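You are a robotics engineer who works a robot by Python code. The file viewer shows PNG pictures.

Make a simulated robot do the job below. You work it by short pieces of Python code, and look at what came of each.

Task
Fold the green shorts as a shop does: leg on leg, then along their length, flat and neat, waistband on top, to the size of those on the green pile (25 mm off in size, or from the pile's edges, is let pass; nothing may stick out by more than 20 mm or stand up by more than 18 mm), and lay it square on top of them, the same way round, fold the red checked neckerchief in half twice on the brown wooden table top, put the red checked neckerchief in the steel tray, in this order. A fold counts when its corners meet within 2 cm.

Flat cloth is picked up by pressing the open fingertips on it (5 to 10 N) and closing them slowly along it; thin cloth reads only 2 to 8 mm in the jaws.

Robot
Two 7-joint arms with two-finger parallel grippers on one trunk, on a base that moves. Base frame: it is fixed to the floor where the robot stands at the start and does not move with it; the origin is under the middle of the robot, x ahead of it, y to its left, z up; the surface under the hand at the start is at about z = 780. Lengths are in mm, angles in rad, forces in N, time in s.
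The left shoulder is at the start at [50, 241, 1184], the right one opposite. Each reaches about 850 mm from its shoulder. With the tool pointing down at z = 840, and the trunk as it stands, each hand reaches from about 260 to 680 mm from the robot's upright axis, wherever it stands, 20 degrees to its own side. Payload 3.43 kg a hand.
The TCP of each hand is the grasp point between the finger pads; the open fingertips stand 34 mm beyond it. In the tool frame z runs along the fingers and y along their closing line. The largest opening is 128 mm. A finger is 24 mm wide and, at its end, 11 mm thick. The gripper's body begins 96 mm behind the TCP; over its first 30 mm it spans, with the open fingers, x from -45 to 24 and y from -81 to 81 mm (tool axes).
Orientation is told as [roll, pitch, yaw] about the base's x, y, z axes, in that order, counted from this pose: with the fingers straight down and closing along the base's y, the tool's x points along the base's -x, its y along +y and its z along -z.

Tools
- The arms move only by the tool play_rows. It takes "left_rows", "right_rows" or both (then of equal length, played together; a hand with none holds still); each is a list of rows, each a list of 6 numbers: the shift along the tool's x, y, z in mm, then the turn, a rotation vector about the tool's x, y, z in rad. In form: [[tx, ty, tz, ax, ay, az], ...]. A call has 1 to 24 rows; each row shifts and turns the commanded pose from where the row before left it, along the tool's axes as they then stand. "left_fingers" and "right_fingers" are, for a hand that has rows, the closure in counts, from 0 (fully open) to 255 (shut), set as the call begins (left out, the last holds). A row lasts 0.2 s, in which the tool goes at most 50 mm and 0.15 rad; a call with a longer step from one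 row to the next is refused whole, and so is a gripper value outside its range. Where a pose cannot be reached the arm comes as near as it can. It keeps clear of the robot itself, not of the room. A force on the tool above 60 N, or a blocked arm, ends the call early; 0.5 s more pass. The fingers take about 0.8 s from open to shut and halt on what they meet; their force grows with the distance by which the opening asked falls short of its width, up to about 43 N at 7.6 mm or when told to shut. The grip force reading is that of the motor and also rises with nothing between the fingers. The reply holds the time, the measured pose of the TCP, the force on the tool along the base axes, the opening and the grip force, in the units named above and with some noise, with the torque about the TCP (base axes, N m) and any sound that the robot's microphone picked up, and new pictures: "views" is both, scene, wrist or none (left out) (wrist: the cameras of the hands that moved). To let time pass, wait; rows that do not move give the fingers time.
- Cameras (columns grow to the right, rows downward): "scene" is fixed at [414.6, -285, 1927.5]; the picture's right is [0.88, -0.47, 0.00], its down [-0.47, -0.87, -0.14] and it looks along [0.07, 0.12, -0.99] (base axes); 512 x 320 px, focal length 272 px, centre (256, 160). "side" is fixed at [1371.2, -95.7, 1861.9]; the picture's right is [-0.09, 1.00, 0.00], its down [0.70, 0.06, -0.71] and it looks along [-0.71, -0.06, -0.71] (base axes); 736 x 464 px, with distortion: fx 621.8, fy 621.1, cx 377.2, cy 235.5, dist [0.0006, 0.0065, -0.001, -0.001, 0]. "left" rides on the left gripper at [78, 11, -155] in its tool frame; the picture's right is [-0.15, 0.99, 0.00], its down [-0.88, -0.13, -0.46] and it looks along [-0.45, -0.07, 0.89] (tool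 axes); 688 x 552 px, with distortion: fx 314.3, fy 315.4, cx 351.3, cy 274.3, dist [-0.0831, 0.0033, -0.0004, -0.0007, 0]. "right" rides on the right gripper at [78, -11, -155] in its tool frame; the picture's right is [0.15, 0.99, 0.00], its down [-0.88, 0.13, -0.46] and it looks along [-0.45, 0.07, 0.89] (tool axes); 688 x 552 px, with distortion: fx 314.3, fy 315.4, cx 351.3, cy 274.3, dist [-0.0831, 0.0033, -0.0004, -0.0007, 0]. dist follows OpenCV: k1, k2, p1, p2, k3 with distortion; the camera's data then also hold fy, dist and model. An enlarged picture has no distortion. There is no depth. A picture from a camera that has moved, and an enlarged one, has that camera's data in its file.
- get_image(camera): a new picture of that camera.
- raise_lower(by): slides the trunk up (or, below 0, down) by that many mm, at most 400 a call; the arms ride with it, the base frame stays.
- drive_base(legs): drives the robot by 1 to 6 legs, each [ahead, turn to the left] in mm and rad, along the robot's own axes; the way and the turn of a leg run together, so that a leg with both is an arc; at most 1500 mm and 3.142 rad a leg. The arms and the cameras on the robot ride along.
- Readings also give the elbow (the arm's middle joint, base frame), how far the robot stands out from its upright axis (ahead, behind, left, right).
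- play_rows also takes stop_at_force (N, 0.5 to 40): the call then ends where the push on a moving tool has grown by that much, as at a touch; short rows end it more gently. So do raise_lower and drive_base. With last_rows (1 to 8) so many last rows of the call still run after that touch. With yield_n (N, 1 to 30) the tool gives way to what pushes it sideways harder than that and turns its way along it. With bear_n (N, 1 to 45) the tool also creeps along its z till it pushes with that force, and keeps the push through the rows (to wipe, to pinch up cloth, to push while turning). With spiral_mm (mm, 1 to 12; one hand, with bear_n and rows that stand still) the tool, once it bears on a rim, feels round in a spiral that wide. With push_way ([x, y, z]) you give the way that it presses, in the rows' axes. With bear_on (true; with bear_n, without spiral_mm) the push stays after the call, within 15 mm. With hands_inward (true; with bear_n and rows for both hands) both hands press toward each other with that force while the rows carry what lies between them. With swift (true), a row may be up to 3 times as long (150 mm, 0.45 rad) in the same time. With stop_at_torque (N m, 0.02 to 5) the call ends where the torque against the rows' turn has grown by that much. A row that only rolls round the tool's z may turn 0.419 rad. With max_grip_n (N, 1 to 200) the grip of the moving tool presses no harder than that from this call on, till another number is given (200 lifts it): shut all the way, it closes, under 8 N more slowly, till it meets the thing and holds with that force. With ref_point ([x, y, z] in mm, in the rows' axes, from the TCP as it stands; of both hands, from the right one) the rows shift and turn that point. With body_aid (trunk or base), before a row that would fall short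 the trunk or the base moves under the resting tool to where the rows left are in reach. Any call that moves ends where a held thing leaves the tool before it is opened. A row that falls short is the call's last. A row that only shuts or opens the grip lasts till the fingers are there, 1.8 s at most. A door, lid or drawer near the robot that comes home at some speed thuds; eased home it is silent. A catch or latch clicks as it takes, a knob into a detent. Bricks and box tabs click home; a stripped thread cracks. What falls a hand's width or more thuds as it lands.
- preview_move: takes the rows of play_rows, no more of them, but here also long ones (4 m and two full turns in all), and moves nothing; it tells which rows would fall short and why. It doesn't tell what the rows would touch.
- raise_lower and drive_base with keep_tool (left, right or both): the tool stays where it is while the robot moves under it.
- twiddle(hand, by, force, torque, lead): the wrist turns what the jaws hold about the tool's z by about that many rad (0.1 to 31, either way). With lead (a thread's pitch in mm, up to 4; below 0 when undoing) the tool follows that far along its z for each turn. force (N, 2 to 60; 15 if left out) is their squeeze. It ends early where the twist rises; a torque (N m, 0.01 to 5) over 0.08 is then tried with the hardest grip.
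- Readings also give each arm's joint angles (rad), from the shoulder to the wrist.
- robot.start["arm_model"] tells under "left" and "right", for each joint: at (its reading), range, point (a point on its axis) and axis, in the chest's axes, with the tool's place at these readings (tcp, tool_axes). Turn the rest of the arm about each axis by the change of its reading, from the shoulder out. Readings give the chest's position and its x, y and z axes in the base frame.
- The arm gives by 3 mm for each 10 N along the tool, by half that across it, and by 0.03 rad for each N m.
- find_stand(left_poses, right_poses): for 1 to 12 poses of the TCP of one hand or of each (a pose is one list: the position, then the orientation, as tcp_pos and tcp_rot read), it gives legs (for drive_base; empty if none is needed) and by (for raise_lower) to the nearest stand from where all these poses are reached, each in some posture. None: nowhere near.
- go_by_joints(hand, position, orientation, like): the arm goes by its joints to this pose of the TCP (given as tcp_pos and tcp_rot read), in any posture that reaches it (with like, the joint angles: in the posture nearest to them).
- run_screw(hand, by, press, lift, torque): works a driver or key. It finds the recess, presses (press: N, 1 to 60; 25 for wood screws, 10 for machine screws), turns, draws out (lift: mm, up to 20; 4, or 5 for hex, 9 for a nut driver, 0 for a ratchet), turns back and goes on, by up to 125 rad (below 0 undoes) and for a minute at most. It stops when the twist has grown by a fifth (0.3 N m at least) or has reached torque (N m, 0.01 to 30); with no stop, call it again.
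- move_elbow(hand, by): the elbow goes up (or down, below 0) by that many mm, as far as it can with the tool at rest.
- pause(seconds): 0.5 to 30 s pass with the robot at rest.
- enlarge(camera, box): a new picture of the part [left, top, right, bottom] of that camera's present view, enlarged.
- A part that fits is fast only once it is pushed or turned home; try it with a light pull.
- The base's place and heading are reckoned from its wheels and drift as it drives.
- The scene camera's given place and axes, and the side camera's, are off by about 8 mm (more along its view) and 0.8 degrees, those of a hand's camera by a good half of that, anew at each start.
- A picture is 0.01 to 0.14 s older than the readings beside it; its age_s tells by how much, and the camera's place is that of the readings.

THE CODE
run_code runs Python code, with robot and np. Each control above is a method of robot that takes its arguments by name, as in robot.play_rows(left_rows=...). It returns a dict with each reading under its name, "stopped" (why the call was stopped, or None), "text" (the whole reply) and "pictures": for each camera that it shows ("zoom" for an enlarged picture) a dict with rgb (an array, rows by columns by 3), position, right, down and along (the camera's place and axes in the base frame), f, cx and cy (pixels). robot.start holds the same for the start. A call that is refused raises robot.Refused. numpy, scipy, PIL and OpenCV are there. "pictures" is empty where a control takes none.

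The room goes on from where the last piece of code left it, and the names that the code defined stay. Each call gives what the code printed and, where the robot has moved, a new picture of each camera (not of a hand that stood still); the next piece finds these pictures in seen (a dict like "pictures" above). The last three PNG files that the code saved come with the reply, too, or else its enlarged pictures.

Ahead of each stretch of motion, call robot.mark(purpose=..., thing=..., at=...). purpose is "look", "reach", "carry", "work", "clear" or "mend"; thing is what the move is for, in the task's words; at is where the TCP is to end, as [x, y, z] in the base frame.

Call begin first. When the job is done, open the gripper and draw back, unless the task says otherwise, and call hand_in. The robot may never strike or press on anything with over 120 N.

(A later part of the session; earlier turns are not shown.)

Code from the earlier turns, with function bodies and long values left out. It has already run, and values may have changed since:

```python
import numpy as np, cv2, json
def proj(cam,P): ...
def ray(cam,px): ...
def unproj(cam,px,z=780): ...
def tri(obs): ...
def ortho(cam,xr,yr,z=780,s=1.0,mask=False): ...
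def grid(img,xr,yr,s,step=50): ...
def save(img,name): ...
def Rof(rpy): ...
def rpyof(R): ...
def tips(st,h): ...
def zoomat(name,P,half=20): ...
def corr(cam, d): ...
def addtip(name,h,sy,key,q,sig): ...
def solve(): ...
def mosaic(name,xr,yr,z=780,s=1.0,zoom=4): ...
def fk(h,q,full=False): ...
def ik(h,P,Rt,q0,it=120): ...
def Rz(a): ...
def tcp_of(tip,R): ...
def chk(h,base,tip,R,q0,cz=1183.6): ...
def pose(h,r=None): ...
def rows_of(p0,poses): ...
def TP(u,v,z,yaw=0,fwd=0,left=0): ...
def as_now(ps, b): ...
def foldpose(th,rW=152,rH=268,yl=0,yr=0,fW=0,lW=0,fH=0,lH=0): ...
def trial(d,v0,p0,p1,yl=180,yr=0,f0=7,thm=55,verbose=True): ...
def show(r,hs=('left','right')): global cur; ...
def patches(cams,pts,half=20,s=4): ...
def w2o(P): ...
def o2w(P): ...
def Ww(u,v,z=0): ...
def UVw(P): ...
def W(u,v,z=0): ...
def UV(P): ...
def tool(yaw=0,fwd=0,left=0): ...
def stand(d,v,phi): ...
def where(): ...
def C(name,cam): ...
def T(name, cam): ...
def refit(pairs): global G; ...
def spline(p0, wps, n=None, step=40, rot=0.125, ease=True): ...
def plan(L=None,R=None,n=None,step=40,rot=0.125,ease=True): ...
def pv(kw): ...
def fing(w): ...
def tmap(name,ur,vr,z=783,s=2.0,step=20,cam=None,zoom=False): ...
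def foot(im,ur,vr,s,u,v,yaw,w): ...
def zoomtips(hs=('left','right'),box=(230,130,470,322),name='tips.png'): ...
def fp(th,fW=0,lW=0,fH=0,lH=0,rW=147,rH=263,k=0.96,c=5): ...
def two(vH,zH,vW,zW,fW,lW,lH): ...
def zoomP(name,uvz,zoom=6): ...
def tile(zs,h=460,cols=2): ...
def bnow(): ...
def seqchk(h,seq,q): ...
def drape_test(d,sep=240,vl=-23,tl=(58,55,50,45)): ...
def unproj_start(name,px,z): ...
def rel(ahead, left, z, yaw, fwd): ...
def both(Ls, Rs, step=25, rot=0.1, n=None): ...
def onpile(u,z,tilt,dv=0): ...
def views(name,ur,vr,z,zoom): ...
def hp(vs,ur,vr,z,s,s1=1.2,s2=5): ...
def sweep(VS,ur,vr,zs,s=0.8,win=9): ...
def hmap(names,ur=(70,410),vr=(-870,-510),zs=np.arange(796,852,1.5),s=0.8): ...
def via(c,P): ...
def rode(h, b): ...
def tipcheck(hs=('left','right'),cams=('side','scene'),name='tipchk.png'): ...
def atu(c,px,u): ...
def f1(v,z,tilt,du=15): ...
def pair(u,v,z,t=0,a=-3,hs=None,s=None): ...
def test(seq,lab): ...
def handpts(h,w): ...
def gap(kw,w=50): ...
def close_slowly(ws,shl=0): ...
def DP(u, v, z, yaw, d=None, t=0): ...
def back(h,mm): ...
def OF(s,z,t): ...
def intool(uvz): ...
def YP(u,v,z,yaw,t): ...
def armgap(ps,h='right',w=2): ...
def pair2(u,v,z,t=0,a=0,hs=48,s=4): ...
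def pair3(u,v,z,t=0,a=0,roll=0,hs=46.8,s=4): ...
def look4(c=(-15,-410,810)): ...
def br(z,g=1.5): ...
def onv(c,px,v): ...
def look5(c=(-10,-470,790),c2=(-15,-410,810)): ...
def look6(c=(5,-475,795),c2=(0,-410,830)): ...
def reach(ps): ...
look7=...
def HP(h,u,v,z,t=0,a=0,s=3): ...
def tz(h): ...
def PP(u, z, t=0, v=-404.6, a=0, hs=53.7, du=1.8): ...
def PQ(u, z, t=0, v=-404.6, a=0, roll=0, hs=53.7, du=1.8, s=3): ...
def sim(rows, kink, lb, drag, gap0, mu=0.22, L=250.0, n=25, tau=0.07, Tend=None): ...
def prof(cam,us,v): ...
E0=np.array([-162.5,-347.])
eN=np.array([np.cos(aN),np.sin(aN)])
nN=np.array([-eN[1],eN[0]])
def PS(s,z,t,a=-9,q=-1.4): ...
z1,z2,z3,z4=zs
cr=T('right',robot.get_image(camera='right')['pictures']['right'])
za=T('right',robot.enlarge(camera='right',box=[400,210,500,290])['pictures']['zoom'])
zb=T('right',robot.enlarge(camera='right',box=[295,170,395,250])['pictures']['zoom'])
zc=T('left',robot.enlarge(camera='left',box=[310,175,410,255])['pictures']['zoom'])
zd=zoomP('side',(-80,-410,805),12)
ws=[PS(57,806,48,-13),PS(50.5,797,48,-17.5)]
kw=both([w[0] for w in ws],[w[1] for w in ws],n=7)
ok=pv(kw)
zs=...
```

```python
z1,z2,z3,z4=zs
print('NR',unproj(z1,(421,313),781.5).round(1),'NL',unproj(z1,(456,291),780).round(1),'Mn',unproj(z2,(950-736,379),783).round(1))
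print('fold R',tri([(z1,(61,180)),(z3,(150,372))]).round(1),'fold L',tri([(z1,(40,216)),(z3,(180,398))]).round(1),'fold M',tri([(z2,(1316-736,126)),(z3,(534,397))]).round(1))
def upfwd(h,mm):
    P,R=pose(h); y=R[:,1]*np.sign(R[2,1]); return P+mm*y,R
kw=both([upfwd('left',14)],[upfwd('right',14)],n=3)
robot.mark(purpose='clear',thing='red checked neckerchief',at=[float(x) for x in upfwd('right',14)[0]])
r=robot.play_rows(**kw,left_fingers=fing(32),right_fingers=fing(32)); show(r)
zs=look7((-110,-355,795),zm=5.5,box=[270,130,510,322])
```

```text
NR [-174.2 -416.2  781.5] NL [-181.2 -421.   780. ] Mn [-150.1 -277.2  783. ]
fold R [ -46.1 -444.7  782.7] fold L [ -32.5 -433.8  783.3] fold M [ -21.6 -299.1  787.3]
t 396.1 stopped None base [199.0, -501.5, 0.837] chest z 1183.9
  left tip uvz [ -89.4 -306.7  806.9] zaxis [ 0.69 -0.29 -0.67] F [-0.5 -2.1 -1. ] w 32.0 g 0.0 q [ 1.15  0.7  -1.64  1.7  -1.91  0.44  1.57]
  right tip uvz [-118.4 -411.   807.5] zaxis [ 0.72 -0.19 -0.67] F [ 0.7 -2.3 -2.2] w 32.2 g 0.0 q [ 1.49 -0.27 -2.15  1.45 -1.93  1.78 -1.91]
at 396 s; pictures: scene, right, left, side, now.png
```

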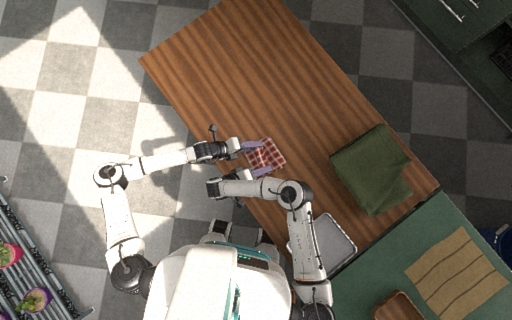

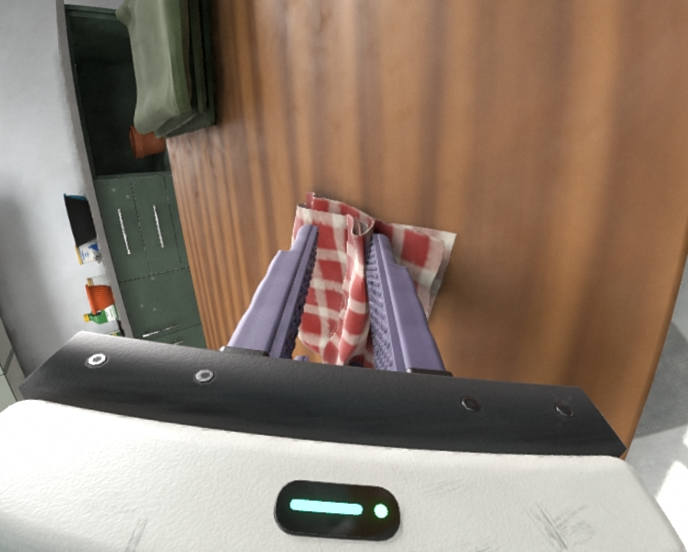

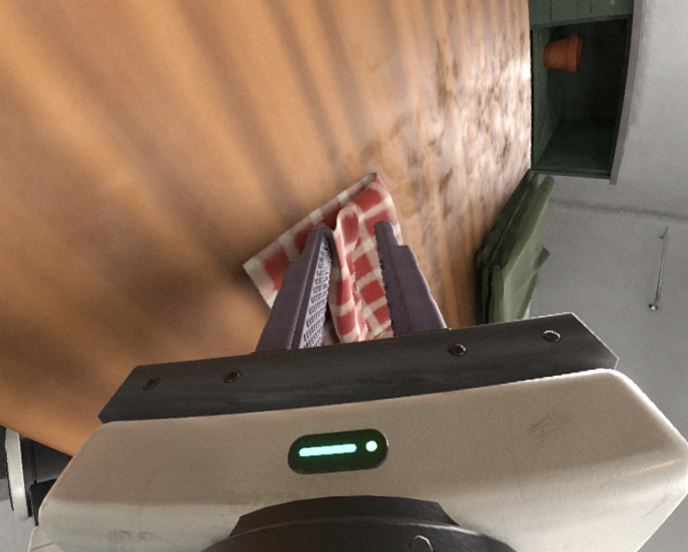

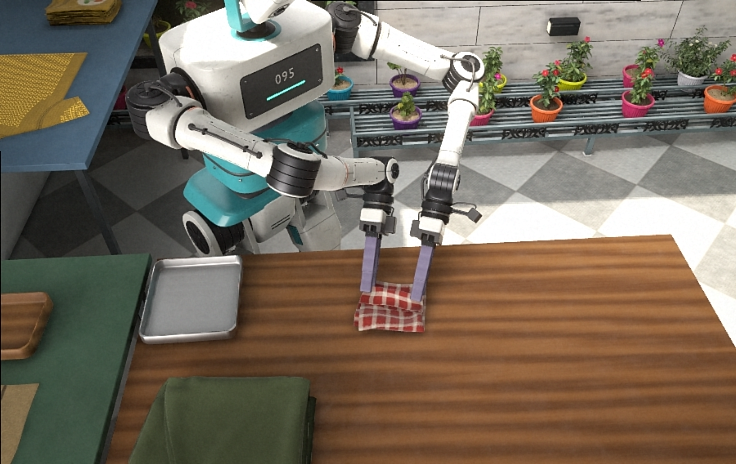

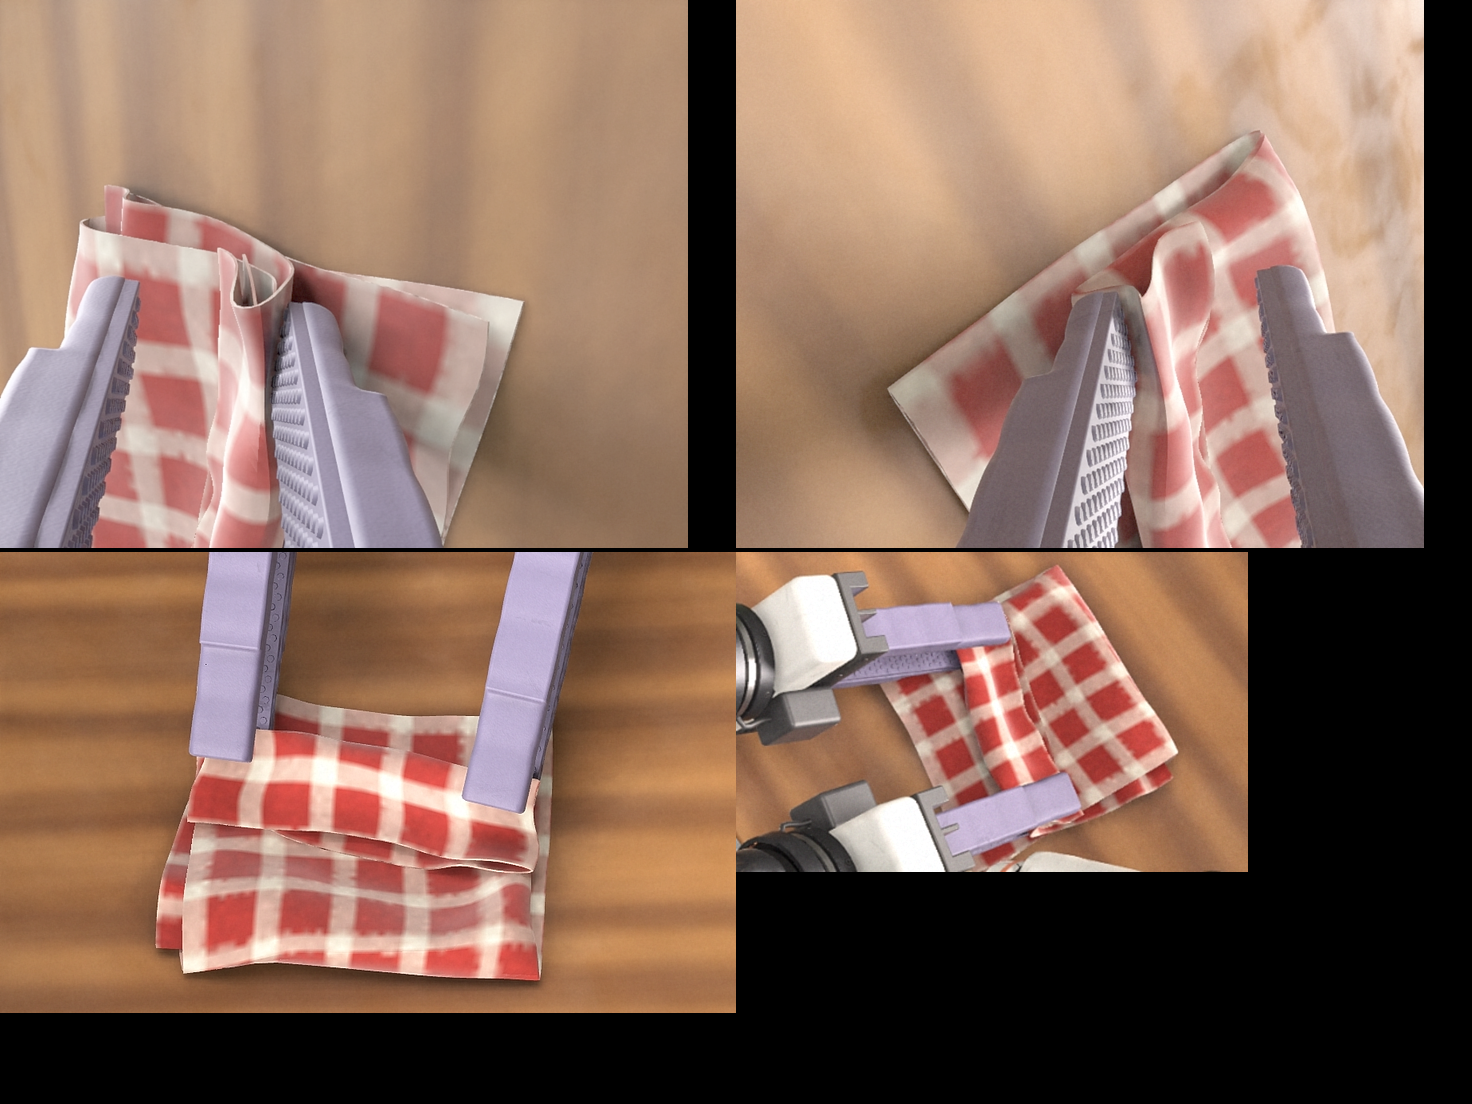

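```python
za=T('right',robot.enlarge(camera='right',box=[325,190,400,250])['pictures']['zoom'])
zb=T('left',robot.enlarge(camera='left',box=[305,190,380,250])['pictures']['zoom'])
zc=zoomP('side',(-115,-410,800),14); zd=zoomP('side',(-90,-305,800),14)
ze=zoomP('scene',(-115,-412,800),16); zf=zoomP('scene',(-90,-300,800),16)
save(tile([br(za,1.3),br(zb,1.3),zc,zd,ze,zf]),'now.png')
```

```text
at 396 s; pictures: now.png
```

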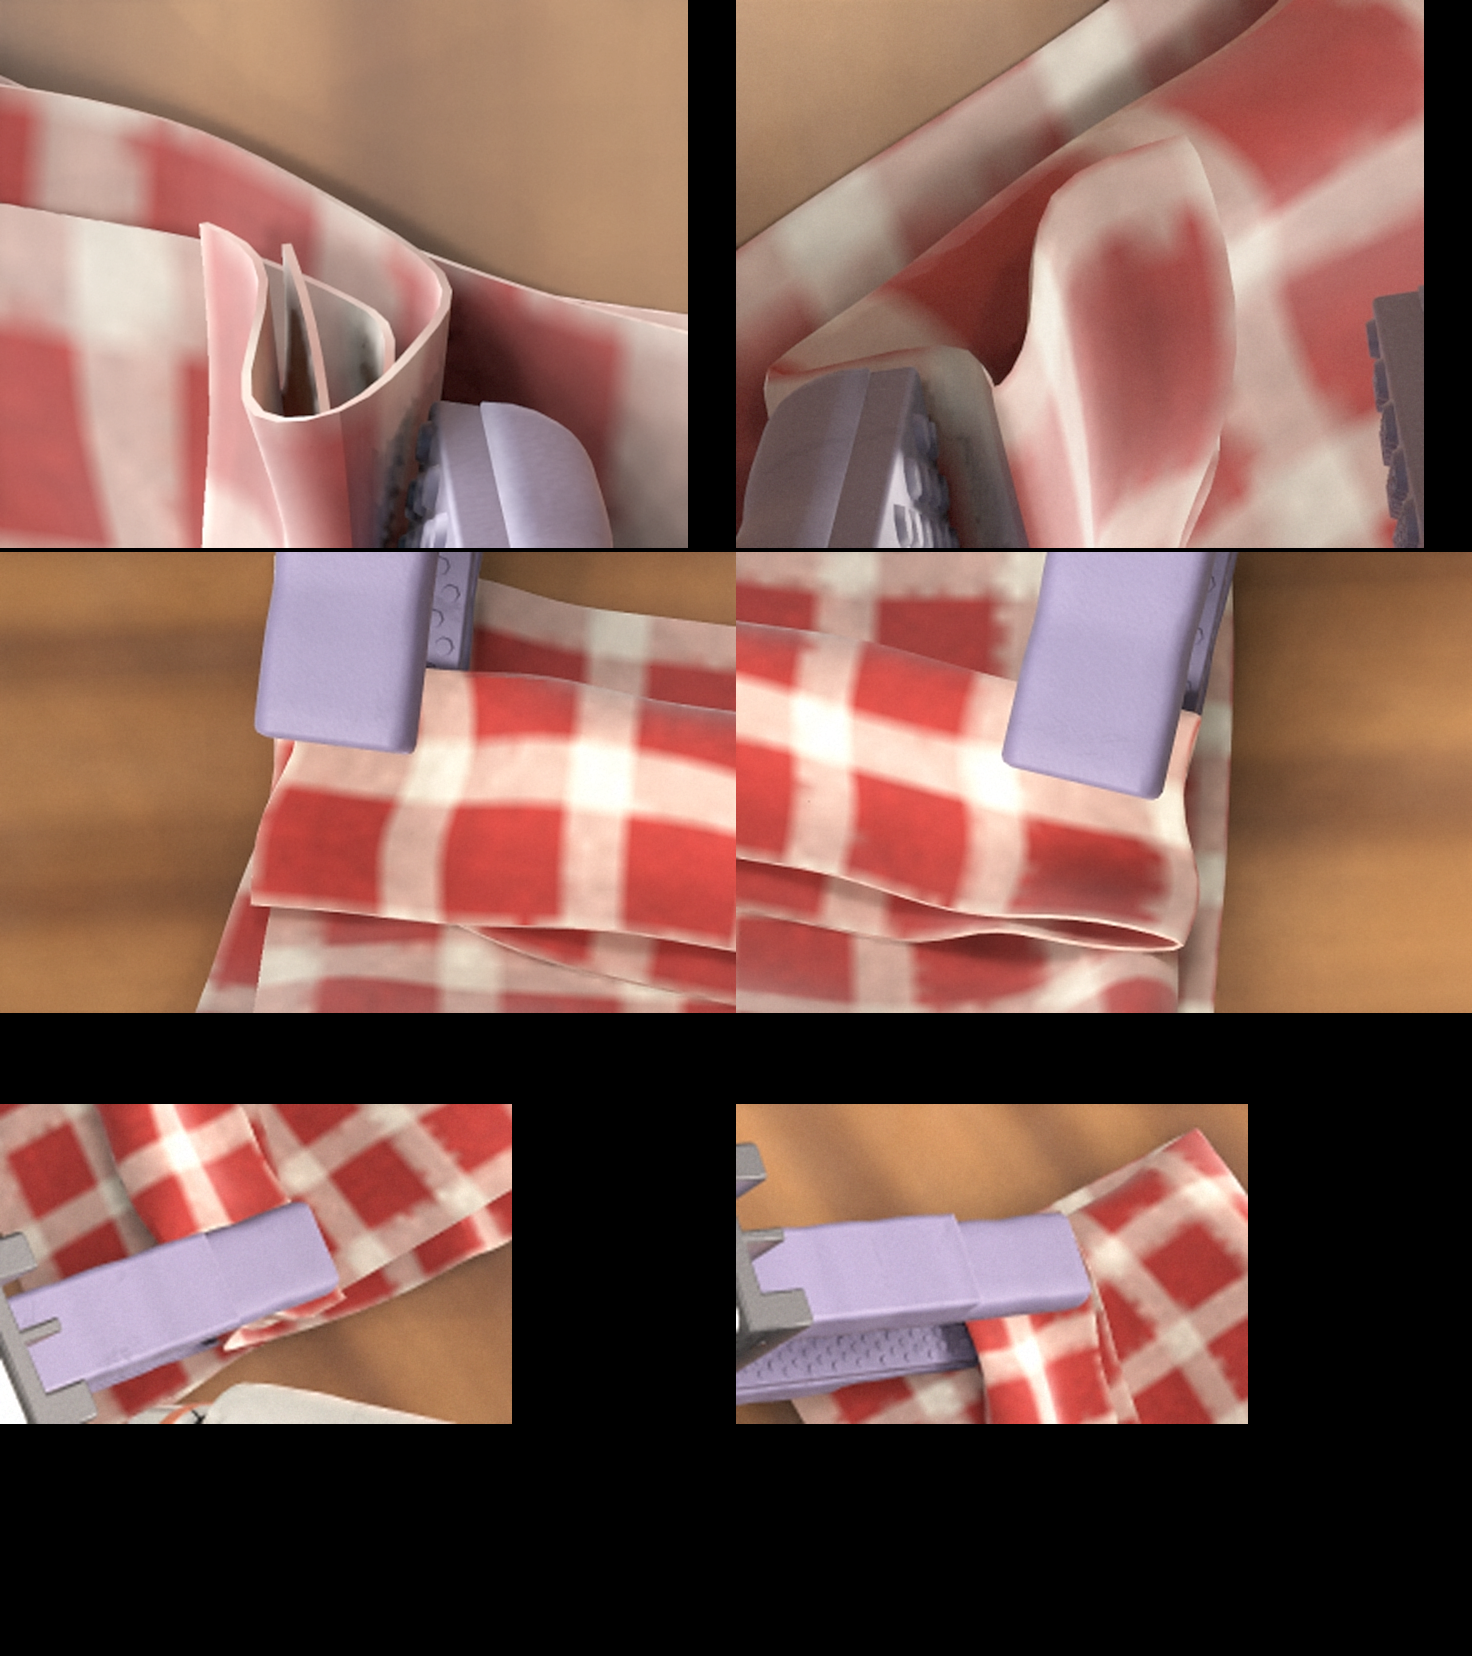

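```python
def SQ(p): d=np.array(p[:2])-E0; return np.array([d@eN,d@nN,p[2]]).round(1)
FRt=tri([(za,(206,224)),(zc,(252,353)),(ze,(345,192))]); print('FR tip',FRt.round(1),SQ(FRt),proj(za,FRt).round(),proj(zc,FRt).round(),proj(ze,FRt).round())
ap=tri([(za,(280,418)),(ze,(222,246))]); print('apex',ap.round(1),SQ(ap))
Mt=tri([(zb,(1185-736,137)),(zd,(1184-736,393))]); print('M tip',Mt.round(1),SQ(Mt))
def onq(cam,px,q):
    d=ray(cam,px); t=(q-(cam['position'][:2]-E0)@nN)/(d[:2]@nN); return SQ(cam['position']+t*d)
q0=SQ(FRt)[1]
print('R',[tuple(onq(za,p,q0)[[0,2]]) for p in((206,224),(262,270),(246,380),(280,418),(340,408),(400,365),(447,295),(420,252),(310,190),(150,115))])
print('L',[tuple(onq(za,p,q0+3)[[0,2]]) for p in((288,245),(315,340),(326,410),(392,360),(385,325),(300,283),(200,238),(0,204))])
for h in('left','right'):
    P,R=pose(h); y=R[:,1]*np.sign(R[2,1]); print(h,[SQ(UV(P+34*R[:,2]+k*y)) for k in(-27,-16,16,27)])
print('NR',SQ([-174.2,-416.2,781]),'NL',SQ([-181.2,-421,780]),'Mn',SQ([-150.1,-277.2,783]),'folds',SQ([-46.1,-444.7,783]),SQ([-32.5,-433.8,783]),SQ([-21.6,-299.1,785]))
```

```text
FR tip [-102.  -429.8  788.8] [ 72.7 -72.3 788.8] [206. 206.] [257. 352.] [344. 190.]
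apex [-138.6 -422.4  815.8] [ 35.4 -70.7 815.8]
M tip [ -64.1 -296.9  795.1] [ 89.3  64.9 795.1]
R [(np.float64(68.2), np.float64(792.8)), (np.float64(55.6), np.float64(798.7)), (np.float64(35.6), np.float64(818.3)), (np.float64(28.5), np.float64(822.0)), (np.float64(28.1), np.float64(817.5)), (np.float64(32.9), np.float64(807.7)), (np.float64(43.8), np.float64(792.2)), (np.float64(53.7), np.float64(784.8)), (np.float64(72.9), np.float64(777.7)), (np.float64(102.1), np.float64(769.4))]
L [(np.float64(69.4), np.float64(783.1)), (np.float64(48.1), np.float64(800.4)), (np.float64(35.5), np.float64(811.4)), (np.float64(41.6), np.float64(799.4)), (np.float64(48.4), np.float64(793.4)), (np.float64(60.2), np.float64(790.4)), (np.float64(74.6), np.float64(787.5)), (np.float64(91.5), np.float64(794.0))]
left [array([ 48.1,  54. , 786.8]), array([ 55.3,  52.9, 795. ]), array([ 76.5,  49.6, 818.8]), array([ 83.8,  48.5, 826.9])]
right [array([ 35.7, -53.7, 787.4]), array([ 43. , -54.8, 795.6]), array([ 64.2, -57.9, 819.4]), array([ 71.4, -59. , 827.6])]
NR [ -0.7 -70.2 781. ] NL [ -6.9 -76.  780. ] Mn [  1.3  70.9 783. ] folds [130.3 -78.3 783. ] [142.  -65.4 783. ] [131.7  69.4 785. ]
at 396 s; pictures: none, as the robot has not moved
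```

```python
def FP(h,s,q,z,t,w,a=-16):
    # pose from the inner edge of the far fingertip, in the cloth's axes (s along, q to the left)
    p=np.r_[E0+s*eN+q*nN,z]; A=Rz(np.radians(a)); y=A@np.array([np.cos(np.radians(t)),0,np.sin(np.radians(t))])
    c=p-y*w/2; return HP(h,c[0],c[1],c[2],t,a)
Ls=[FP('left',74,50,822,28,32),FP('left',70,50.5,825,5,32)]; Rs=[FP('right',61,-57.5,822,28,32),FP('right',56,-57,825,5,32)]
kw=both(Ls,Rs,n=9); ok=pv(kw); print(gap(kw,32).min())
if ok:
    robot.mark(purpose='mend',thing='red checked neckerchief',at=[float(x) for x in Rs[-1][0]])
    r=robot.play_rows(**kw); show(r)
    def look9(br_=(300,170,430,274),bl=(270,170,400,274),c=(-110,-355,795),zm=6):
        z1=T('right',robot.enlarge(camera='right',box=list(br_))['pictures']['zoom']); z2=T('left',robot.enlarge(camera='left',box=list(bl))['pictures']['zoom'])
        zs=[zoomP('side',c,zm),zoomP('scene',c,8)]
        save(tile([br(z1,1.3),br(z2,1.3)]+zs),'now.png'); return [z1,z2]+zs
    zs=look9((280,160,450,296),(250,160,420,296))
```

```text
preview 9 rows 4.1 0.11 every row is in reach
30.0
t 398.4 stopped None base [199.0, -501.5, 0.839] chest z 1183.6
  left tip uvz [-101.3 -303.9  823.7] zaxis [ 0.07 -0.08 -0.99] F [-1.6 -1.9  0.8] w 32.0 g 0.0 q [ 1.46  0.23 -1.71  1.27 -1.57  1.29  1.62]
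  right tip uvz [-131.6 -407.4  823.6] zaxis [ 0.1   0.03 -0.99] F [ 0.5  0.  -1.4] w 32.2 g 0.0 q [ 1.54  0.3  -1.83  1.76 -1.75  1.34 -2.23]
at 398 s; pictures: scene, right, left, side, now.png
```

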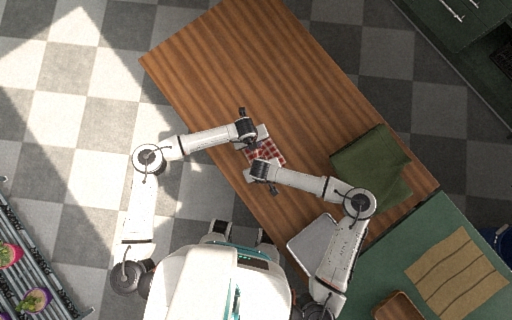

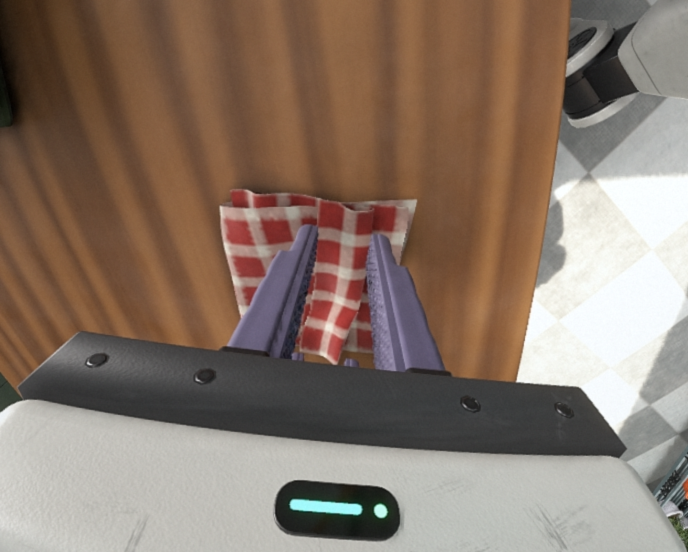

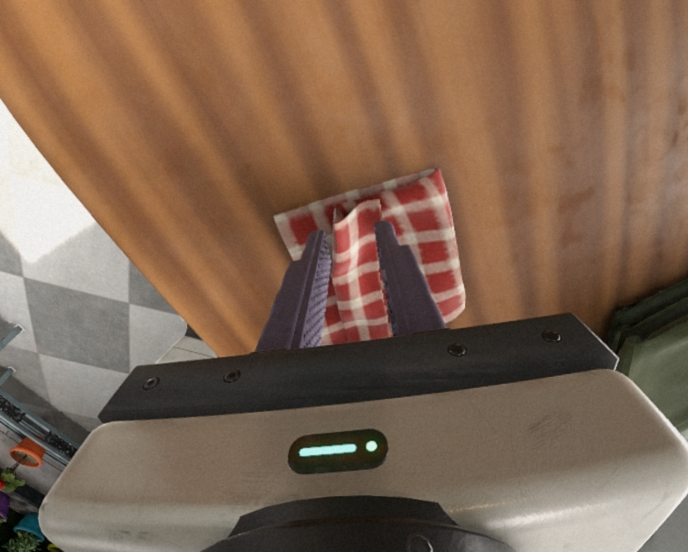

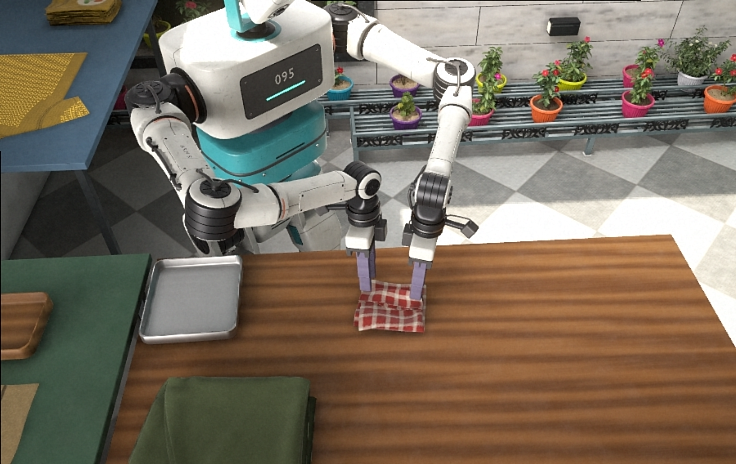

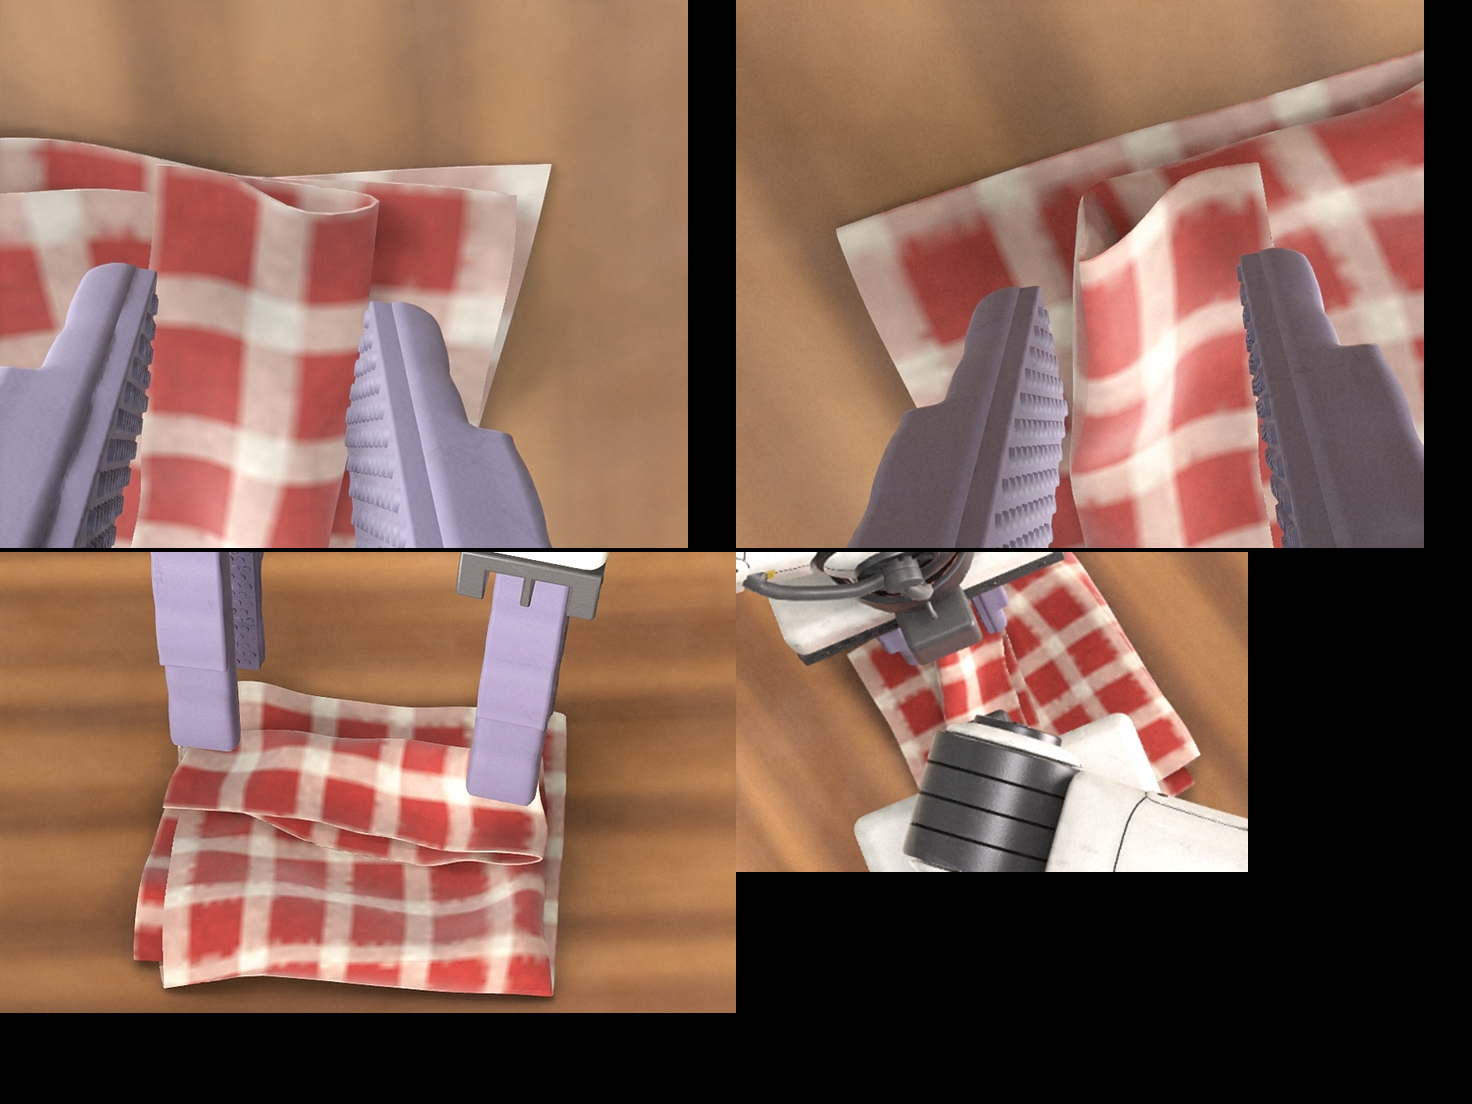

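```python
z1,z2,z3,z4=zs
FRt=tri([(z1,(157,165)),(z3,(163,255))]); print('FR',SQ(FRt),proj(z1,FRt).round(),proj(z3,FRt).round())
Mt=tri([(z2,(1259-736,163)),(z3,(542,305))]); print('M',SQ(Mt),proj(z2,Mt).round(),proj(z3,Mt).round())
print('apexR',[onq(z1,(378,203),q) for q in(-68,-70,-72)])
print('apexM',[onq(z2,(1080-736,262),q) for q in(60,63,66)],'baseM',[onq(z2,(1083-736,195),q) for q in(63,66)])
zc=zoomP('side',(-115,-400,795),12); zd=zoomP('side',(-80,-320,795),12)
za=T('right',robot.enlarge(camera='right',box=[300,185,385,253])['pictures']['zoom']); zb=T('left',robot.enlarge(camera='left',box=[325,180,410,248])['pictures']['zoom'])
save(tile([br(za,1.2),br(zb,1.2),zc,zd]),'now.png')
```

```text
FR [ 63.3 -74.6 786.8] [153. 155.] [168. 253.]
M [ 81.8  64.  795.5] [523. 166.] [543. 306.]
apexR [array([ 22.8, -68. , 786.8]), array([ 22.7, -70. , 792.9]), array([ 22.7, -72. , 799.1])]
apexM [array([ 46. ,  60. , 805.8]), array([ 46.5,  63. , 813.8]), array([ 47. ,  66. , 821.7])] baseM [array([ 48.9,  63. , 779.3]), array([ 49.3,  66. , 788.6])]
at 398 s; pictures: now.png
```

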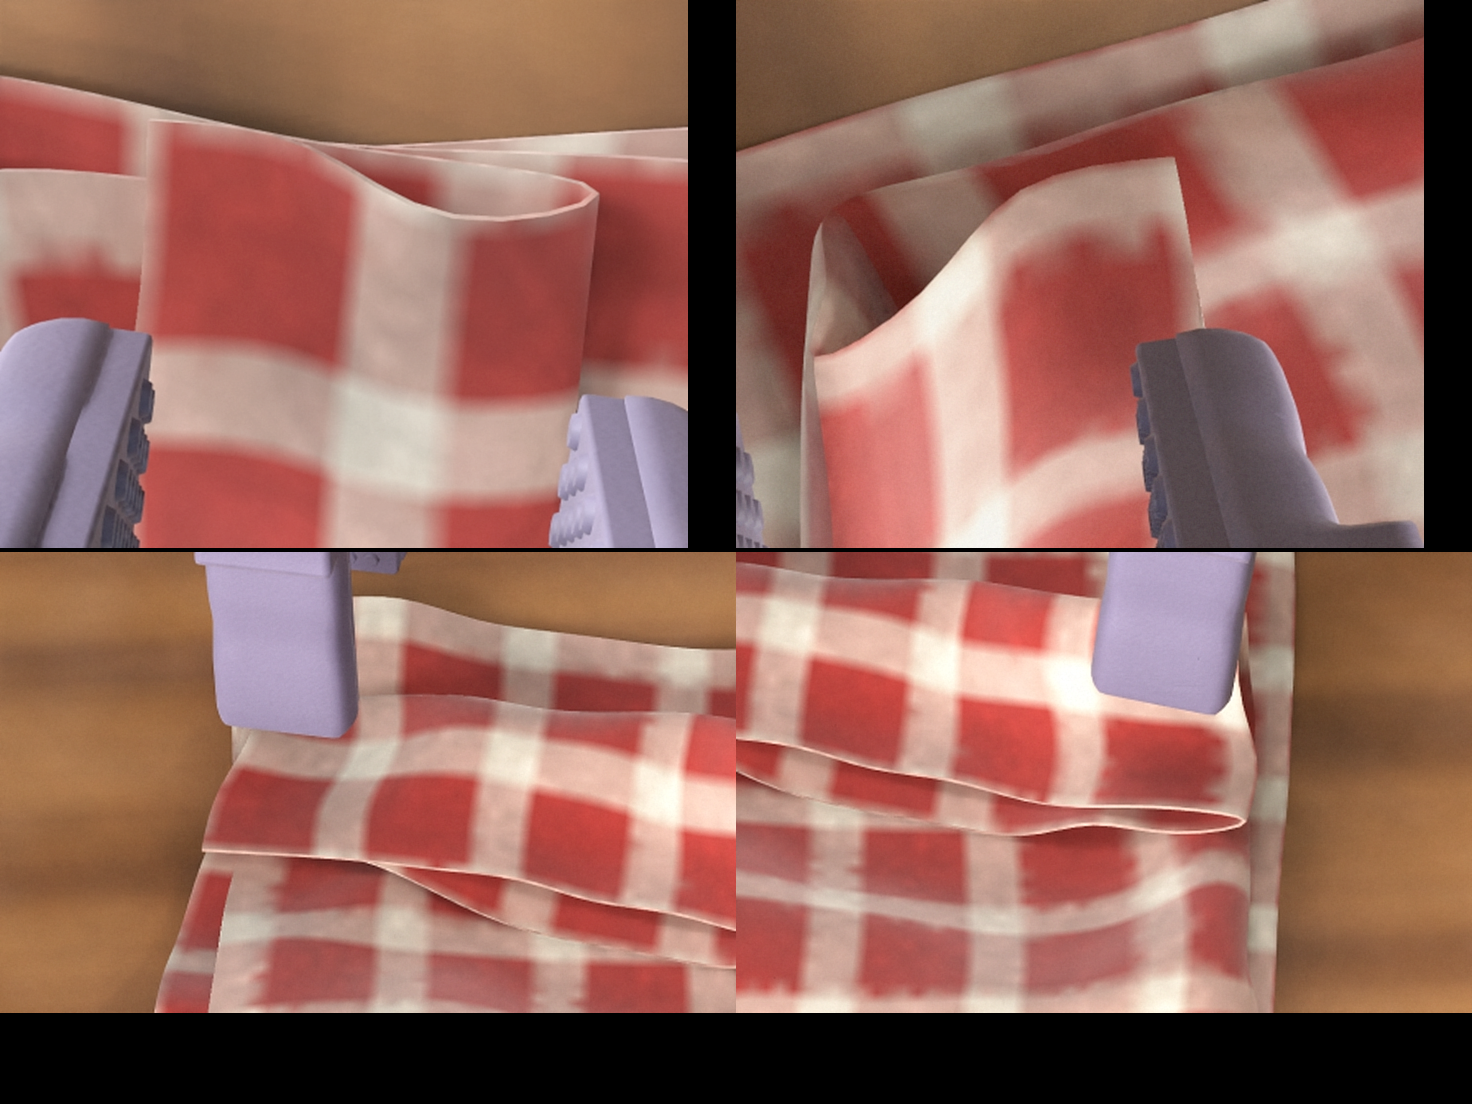

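```python
Ls=[FP('left',88,53,818,-3,70),FP('left',91,53,803,-7,70),FP('left',90,53,787.5,-7,70)]; Rs=[FP('right',70,-57,826,0,70),FP('right',76,-57,820,-4,70),FP('right',78,-57,815,-5,70)]
kw=both(Ls,Rs,n=8); ok=pv(kw); print(gap(kw,70).min())
if ok:
    robot.mark(purpose='mend',thing='red checked neckerchief',at=[float(x) for x in Ls[-1][0]])
    r=robot.play_rows(**kw,left_fingers=fing(70),right_fingers=fing(70)); show(r)
    zs=look9((250,160,420,296),(290,160,460,296))
```

```text
preview 8 rows 6.1 0.081 every row is in reach
33.0
t 400.2 stopped None base [199.0, -501.5, 0.837] chest z 1183.5
  left tip uvz [ -98.  -298.7  791.7] zaxis [-0.13 -0.01 -0.99] F [-0.9 -1.3  2.9] w 70.0 g 0.0 q [ 1.42 -0.02 -1.76  0.87 -1.53  1.45  1.47]
  right tip uvz [-127.5 -406.2  817.9] zaxis [-0.07  0.08 -0.99] F [ 1.2 -0.3  1.3] w 70.2 g 0.0 q [ 1.49  0.41 -1.77  1.71 -1.65  1.25 -2.41]
at 400 s; pictures: scene, right, left, side, now.png
```

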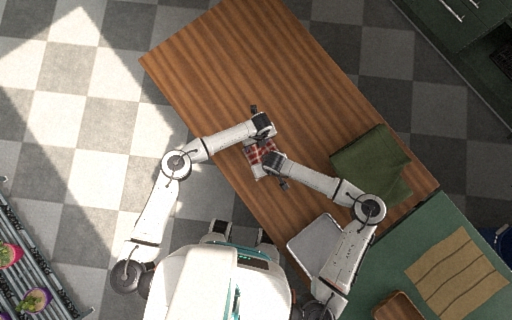

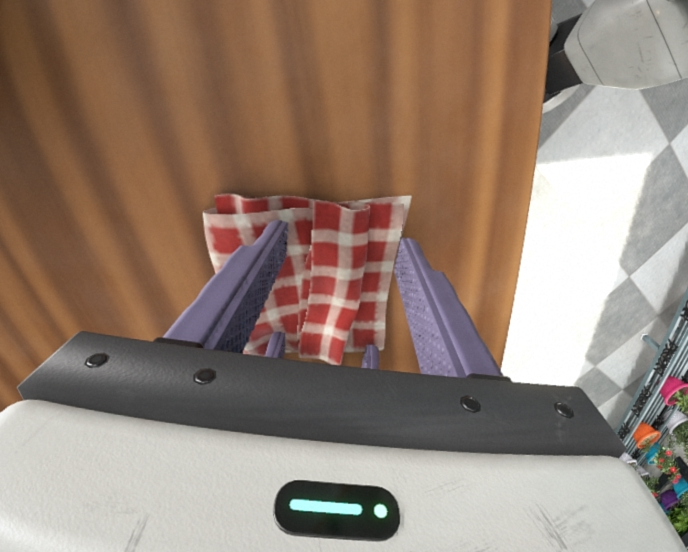

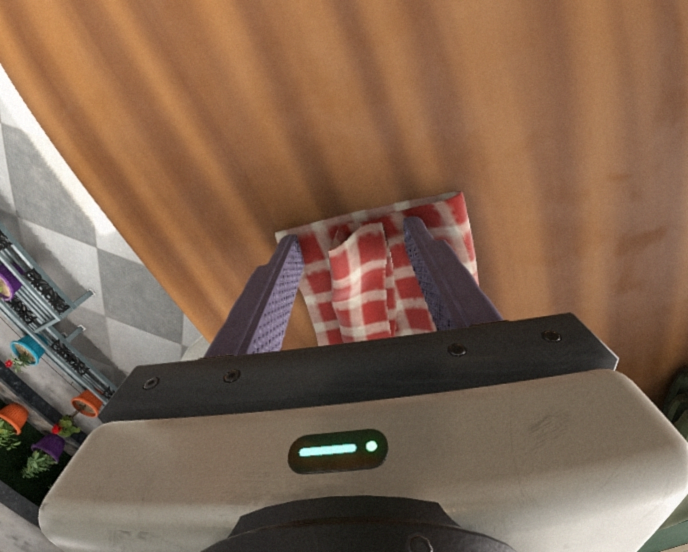

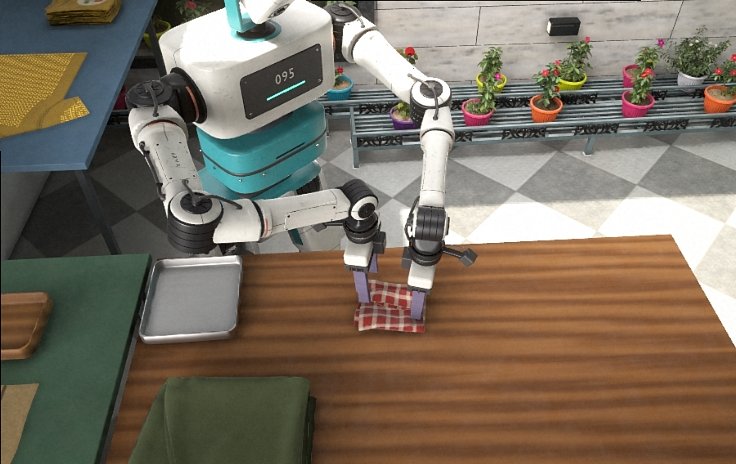

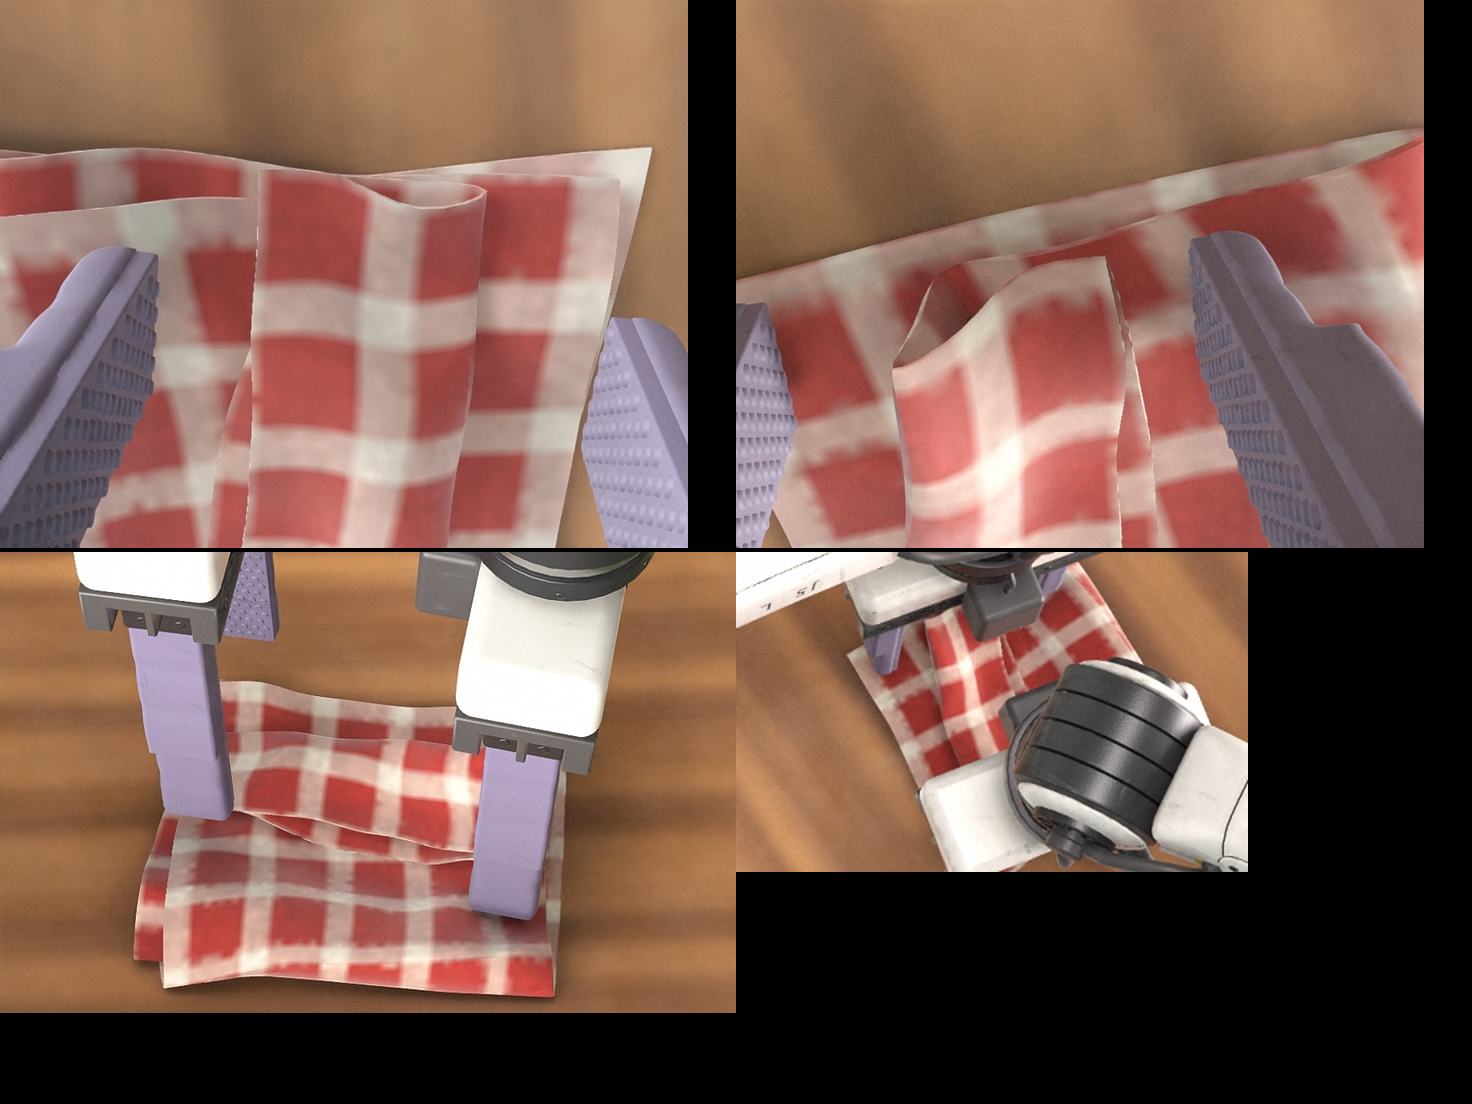

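```python
z1,z2,z3,z4=zs
print('M tip',[onq(z2,(1106-736,257),q) for q in(62,64,66)],'apex',[onq(z2,(894-736,366),q) for q in(62,64)])
zr=T('right',robot.enlarge(camera='right',box=[255,305,375,385])['pictures']['zoom'])
zb=T('left',robot.enlarge(camera='left',box=[325,200,425,280])['pictures']['zoom'])
save(tile([br(zr,1.2),br(zb,1.2)]),'now.png')
for q in(62,64,66):
    p=onq(z2,(1106-736,257),q); P=np.r_[E0+p[0]*eN+p[1]*nN,p[2]]; print(q,proj(zr,P).round())
```

```text
M tip [array([ 78.6,  62. , 782.8]), array([ 79.1,  64. , 788. ]), array([ 79.7,  66. , 793.2])] apex [array([ 45.2,  62. , 809.3]), array([ 46.7,  64. , 813.8])]
62 [270. 270.]
64 [266. 302.]
66 [260. 335.]
at 400 s; pictures: now.png
```

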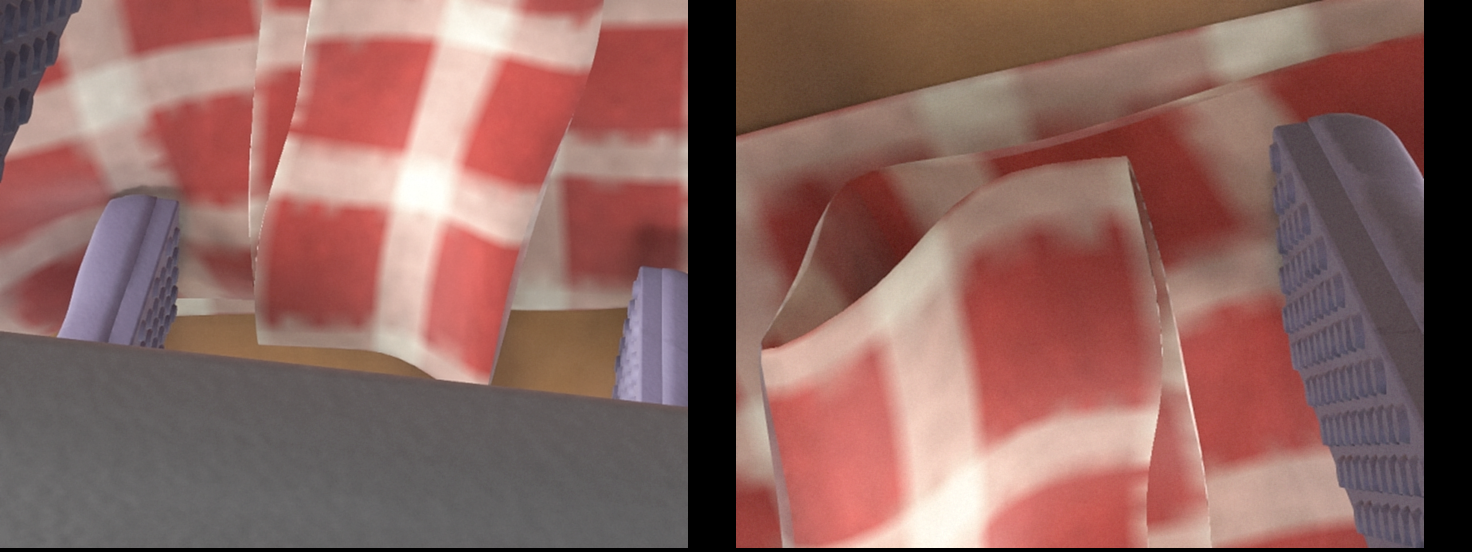

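```python
Ls=[FP('left',80,54,786.5,-8,70),FP('left',72,54,788.5,-8,70),FP('left',62,54,794.5,-8,70),FP('left',50,54,801,-8,70)]
kw=plan(L=Ls,n=11); ok=pv(kw)
if ok:
    robot.mark(purpose='mend',thing='red checked neckerchief',at=[float(x) for x in Ls[-1][0]])
    r=robot.play_rows(**kw); show(r)
    zs=look9((250,175,450,335),(290,160,460,296))
```

```text
preview 11 rows 4.6 0.008 every row is in reach
t 402.9 stopped None base [199.0, -501.5, 0.837] chest z 1183.6
  left tip uvz [-137.8 -292.8  805.8] zaxis [-0.15 -0.01 -0.99] F [-0.7 -1.2  0.1] w 70.0 g 0.2 q [ 1.46  0.14 -1.77  1.13 -1.53  1.47  1.58]
  right tip uvz [-127.6 -406.4  818. ] zaxis [-0.07  0.07 -0.99] F [ 1.1 -0.4  1.2] w 70.2 g 0.1 q [ 1.49  0.41 -1.77  1.71 -1.65  1.25 -2.41]
at 403 s; pictures: scene, left, side, now.png
```

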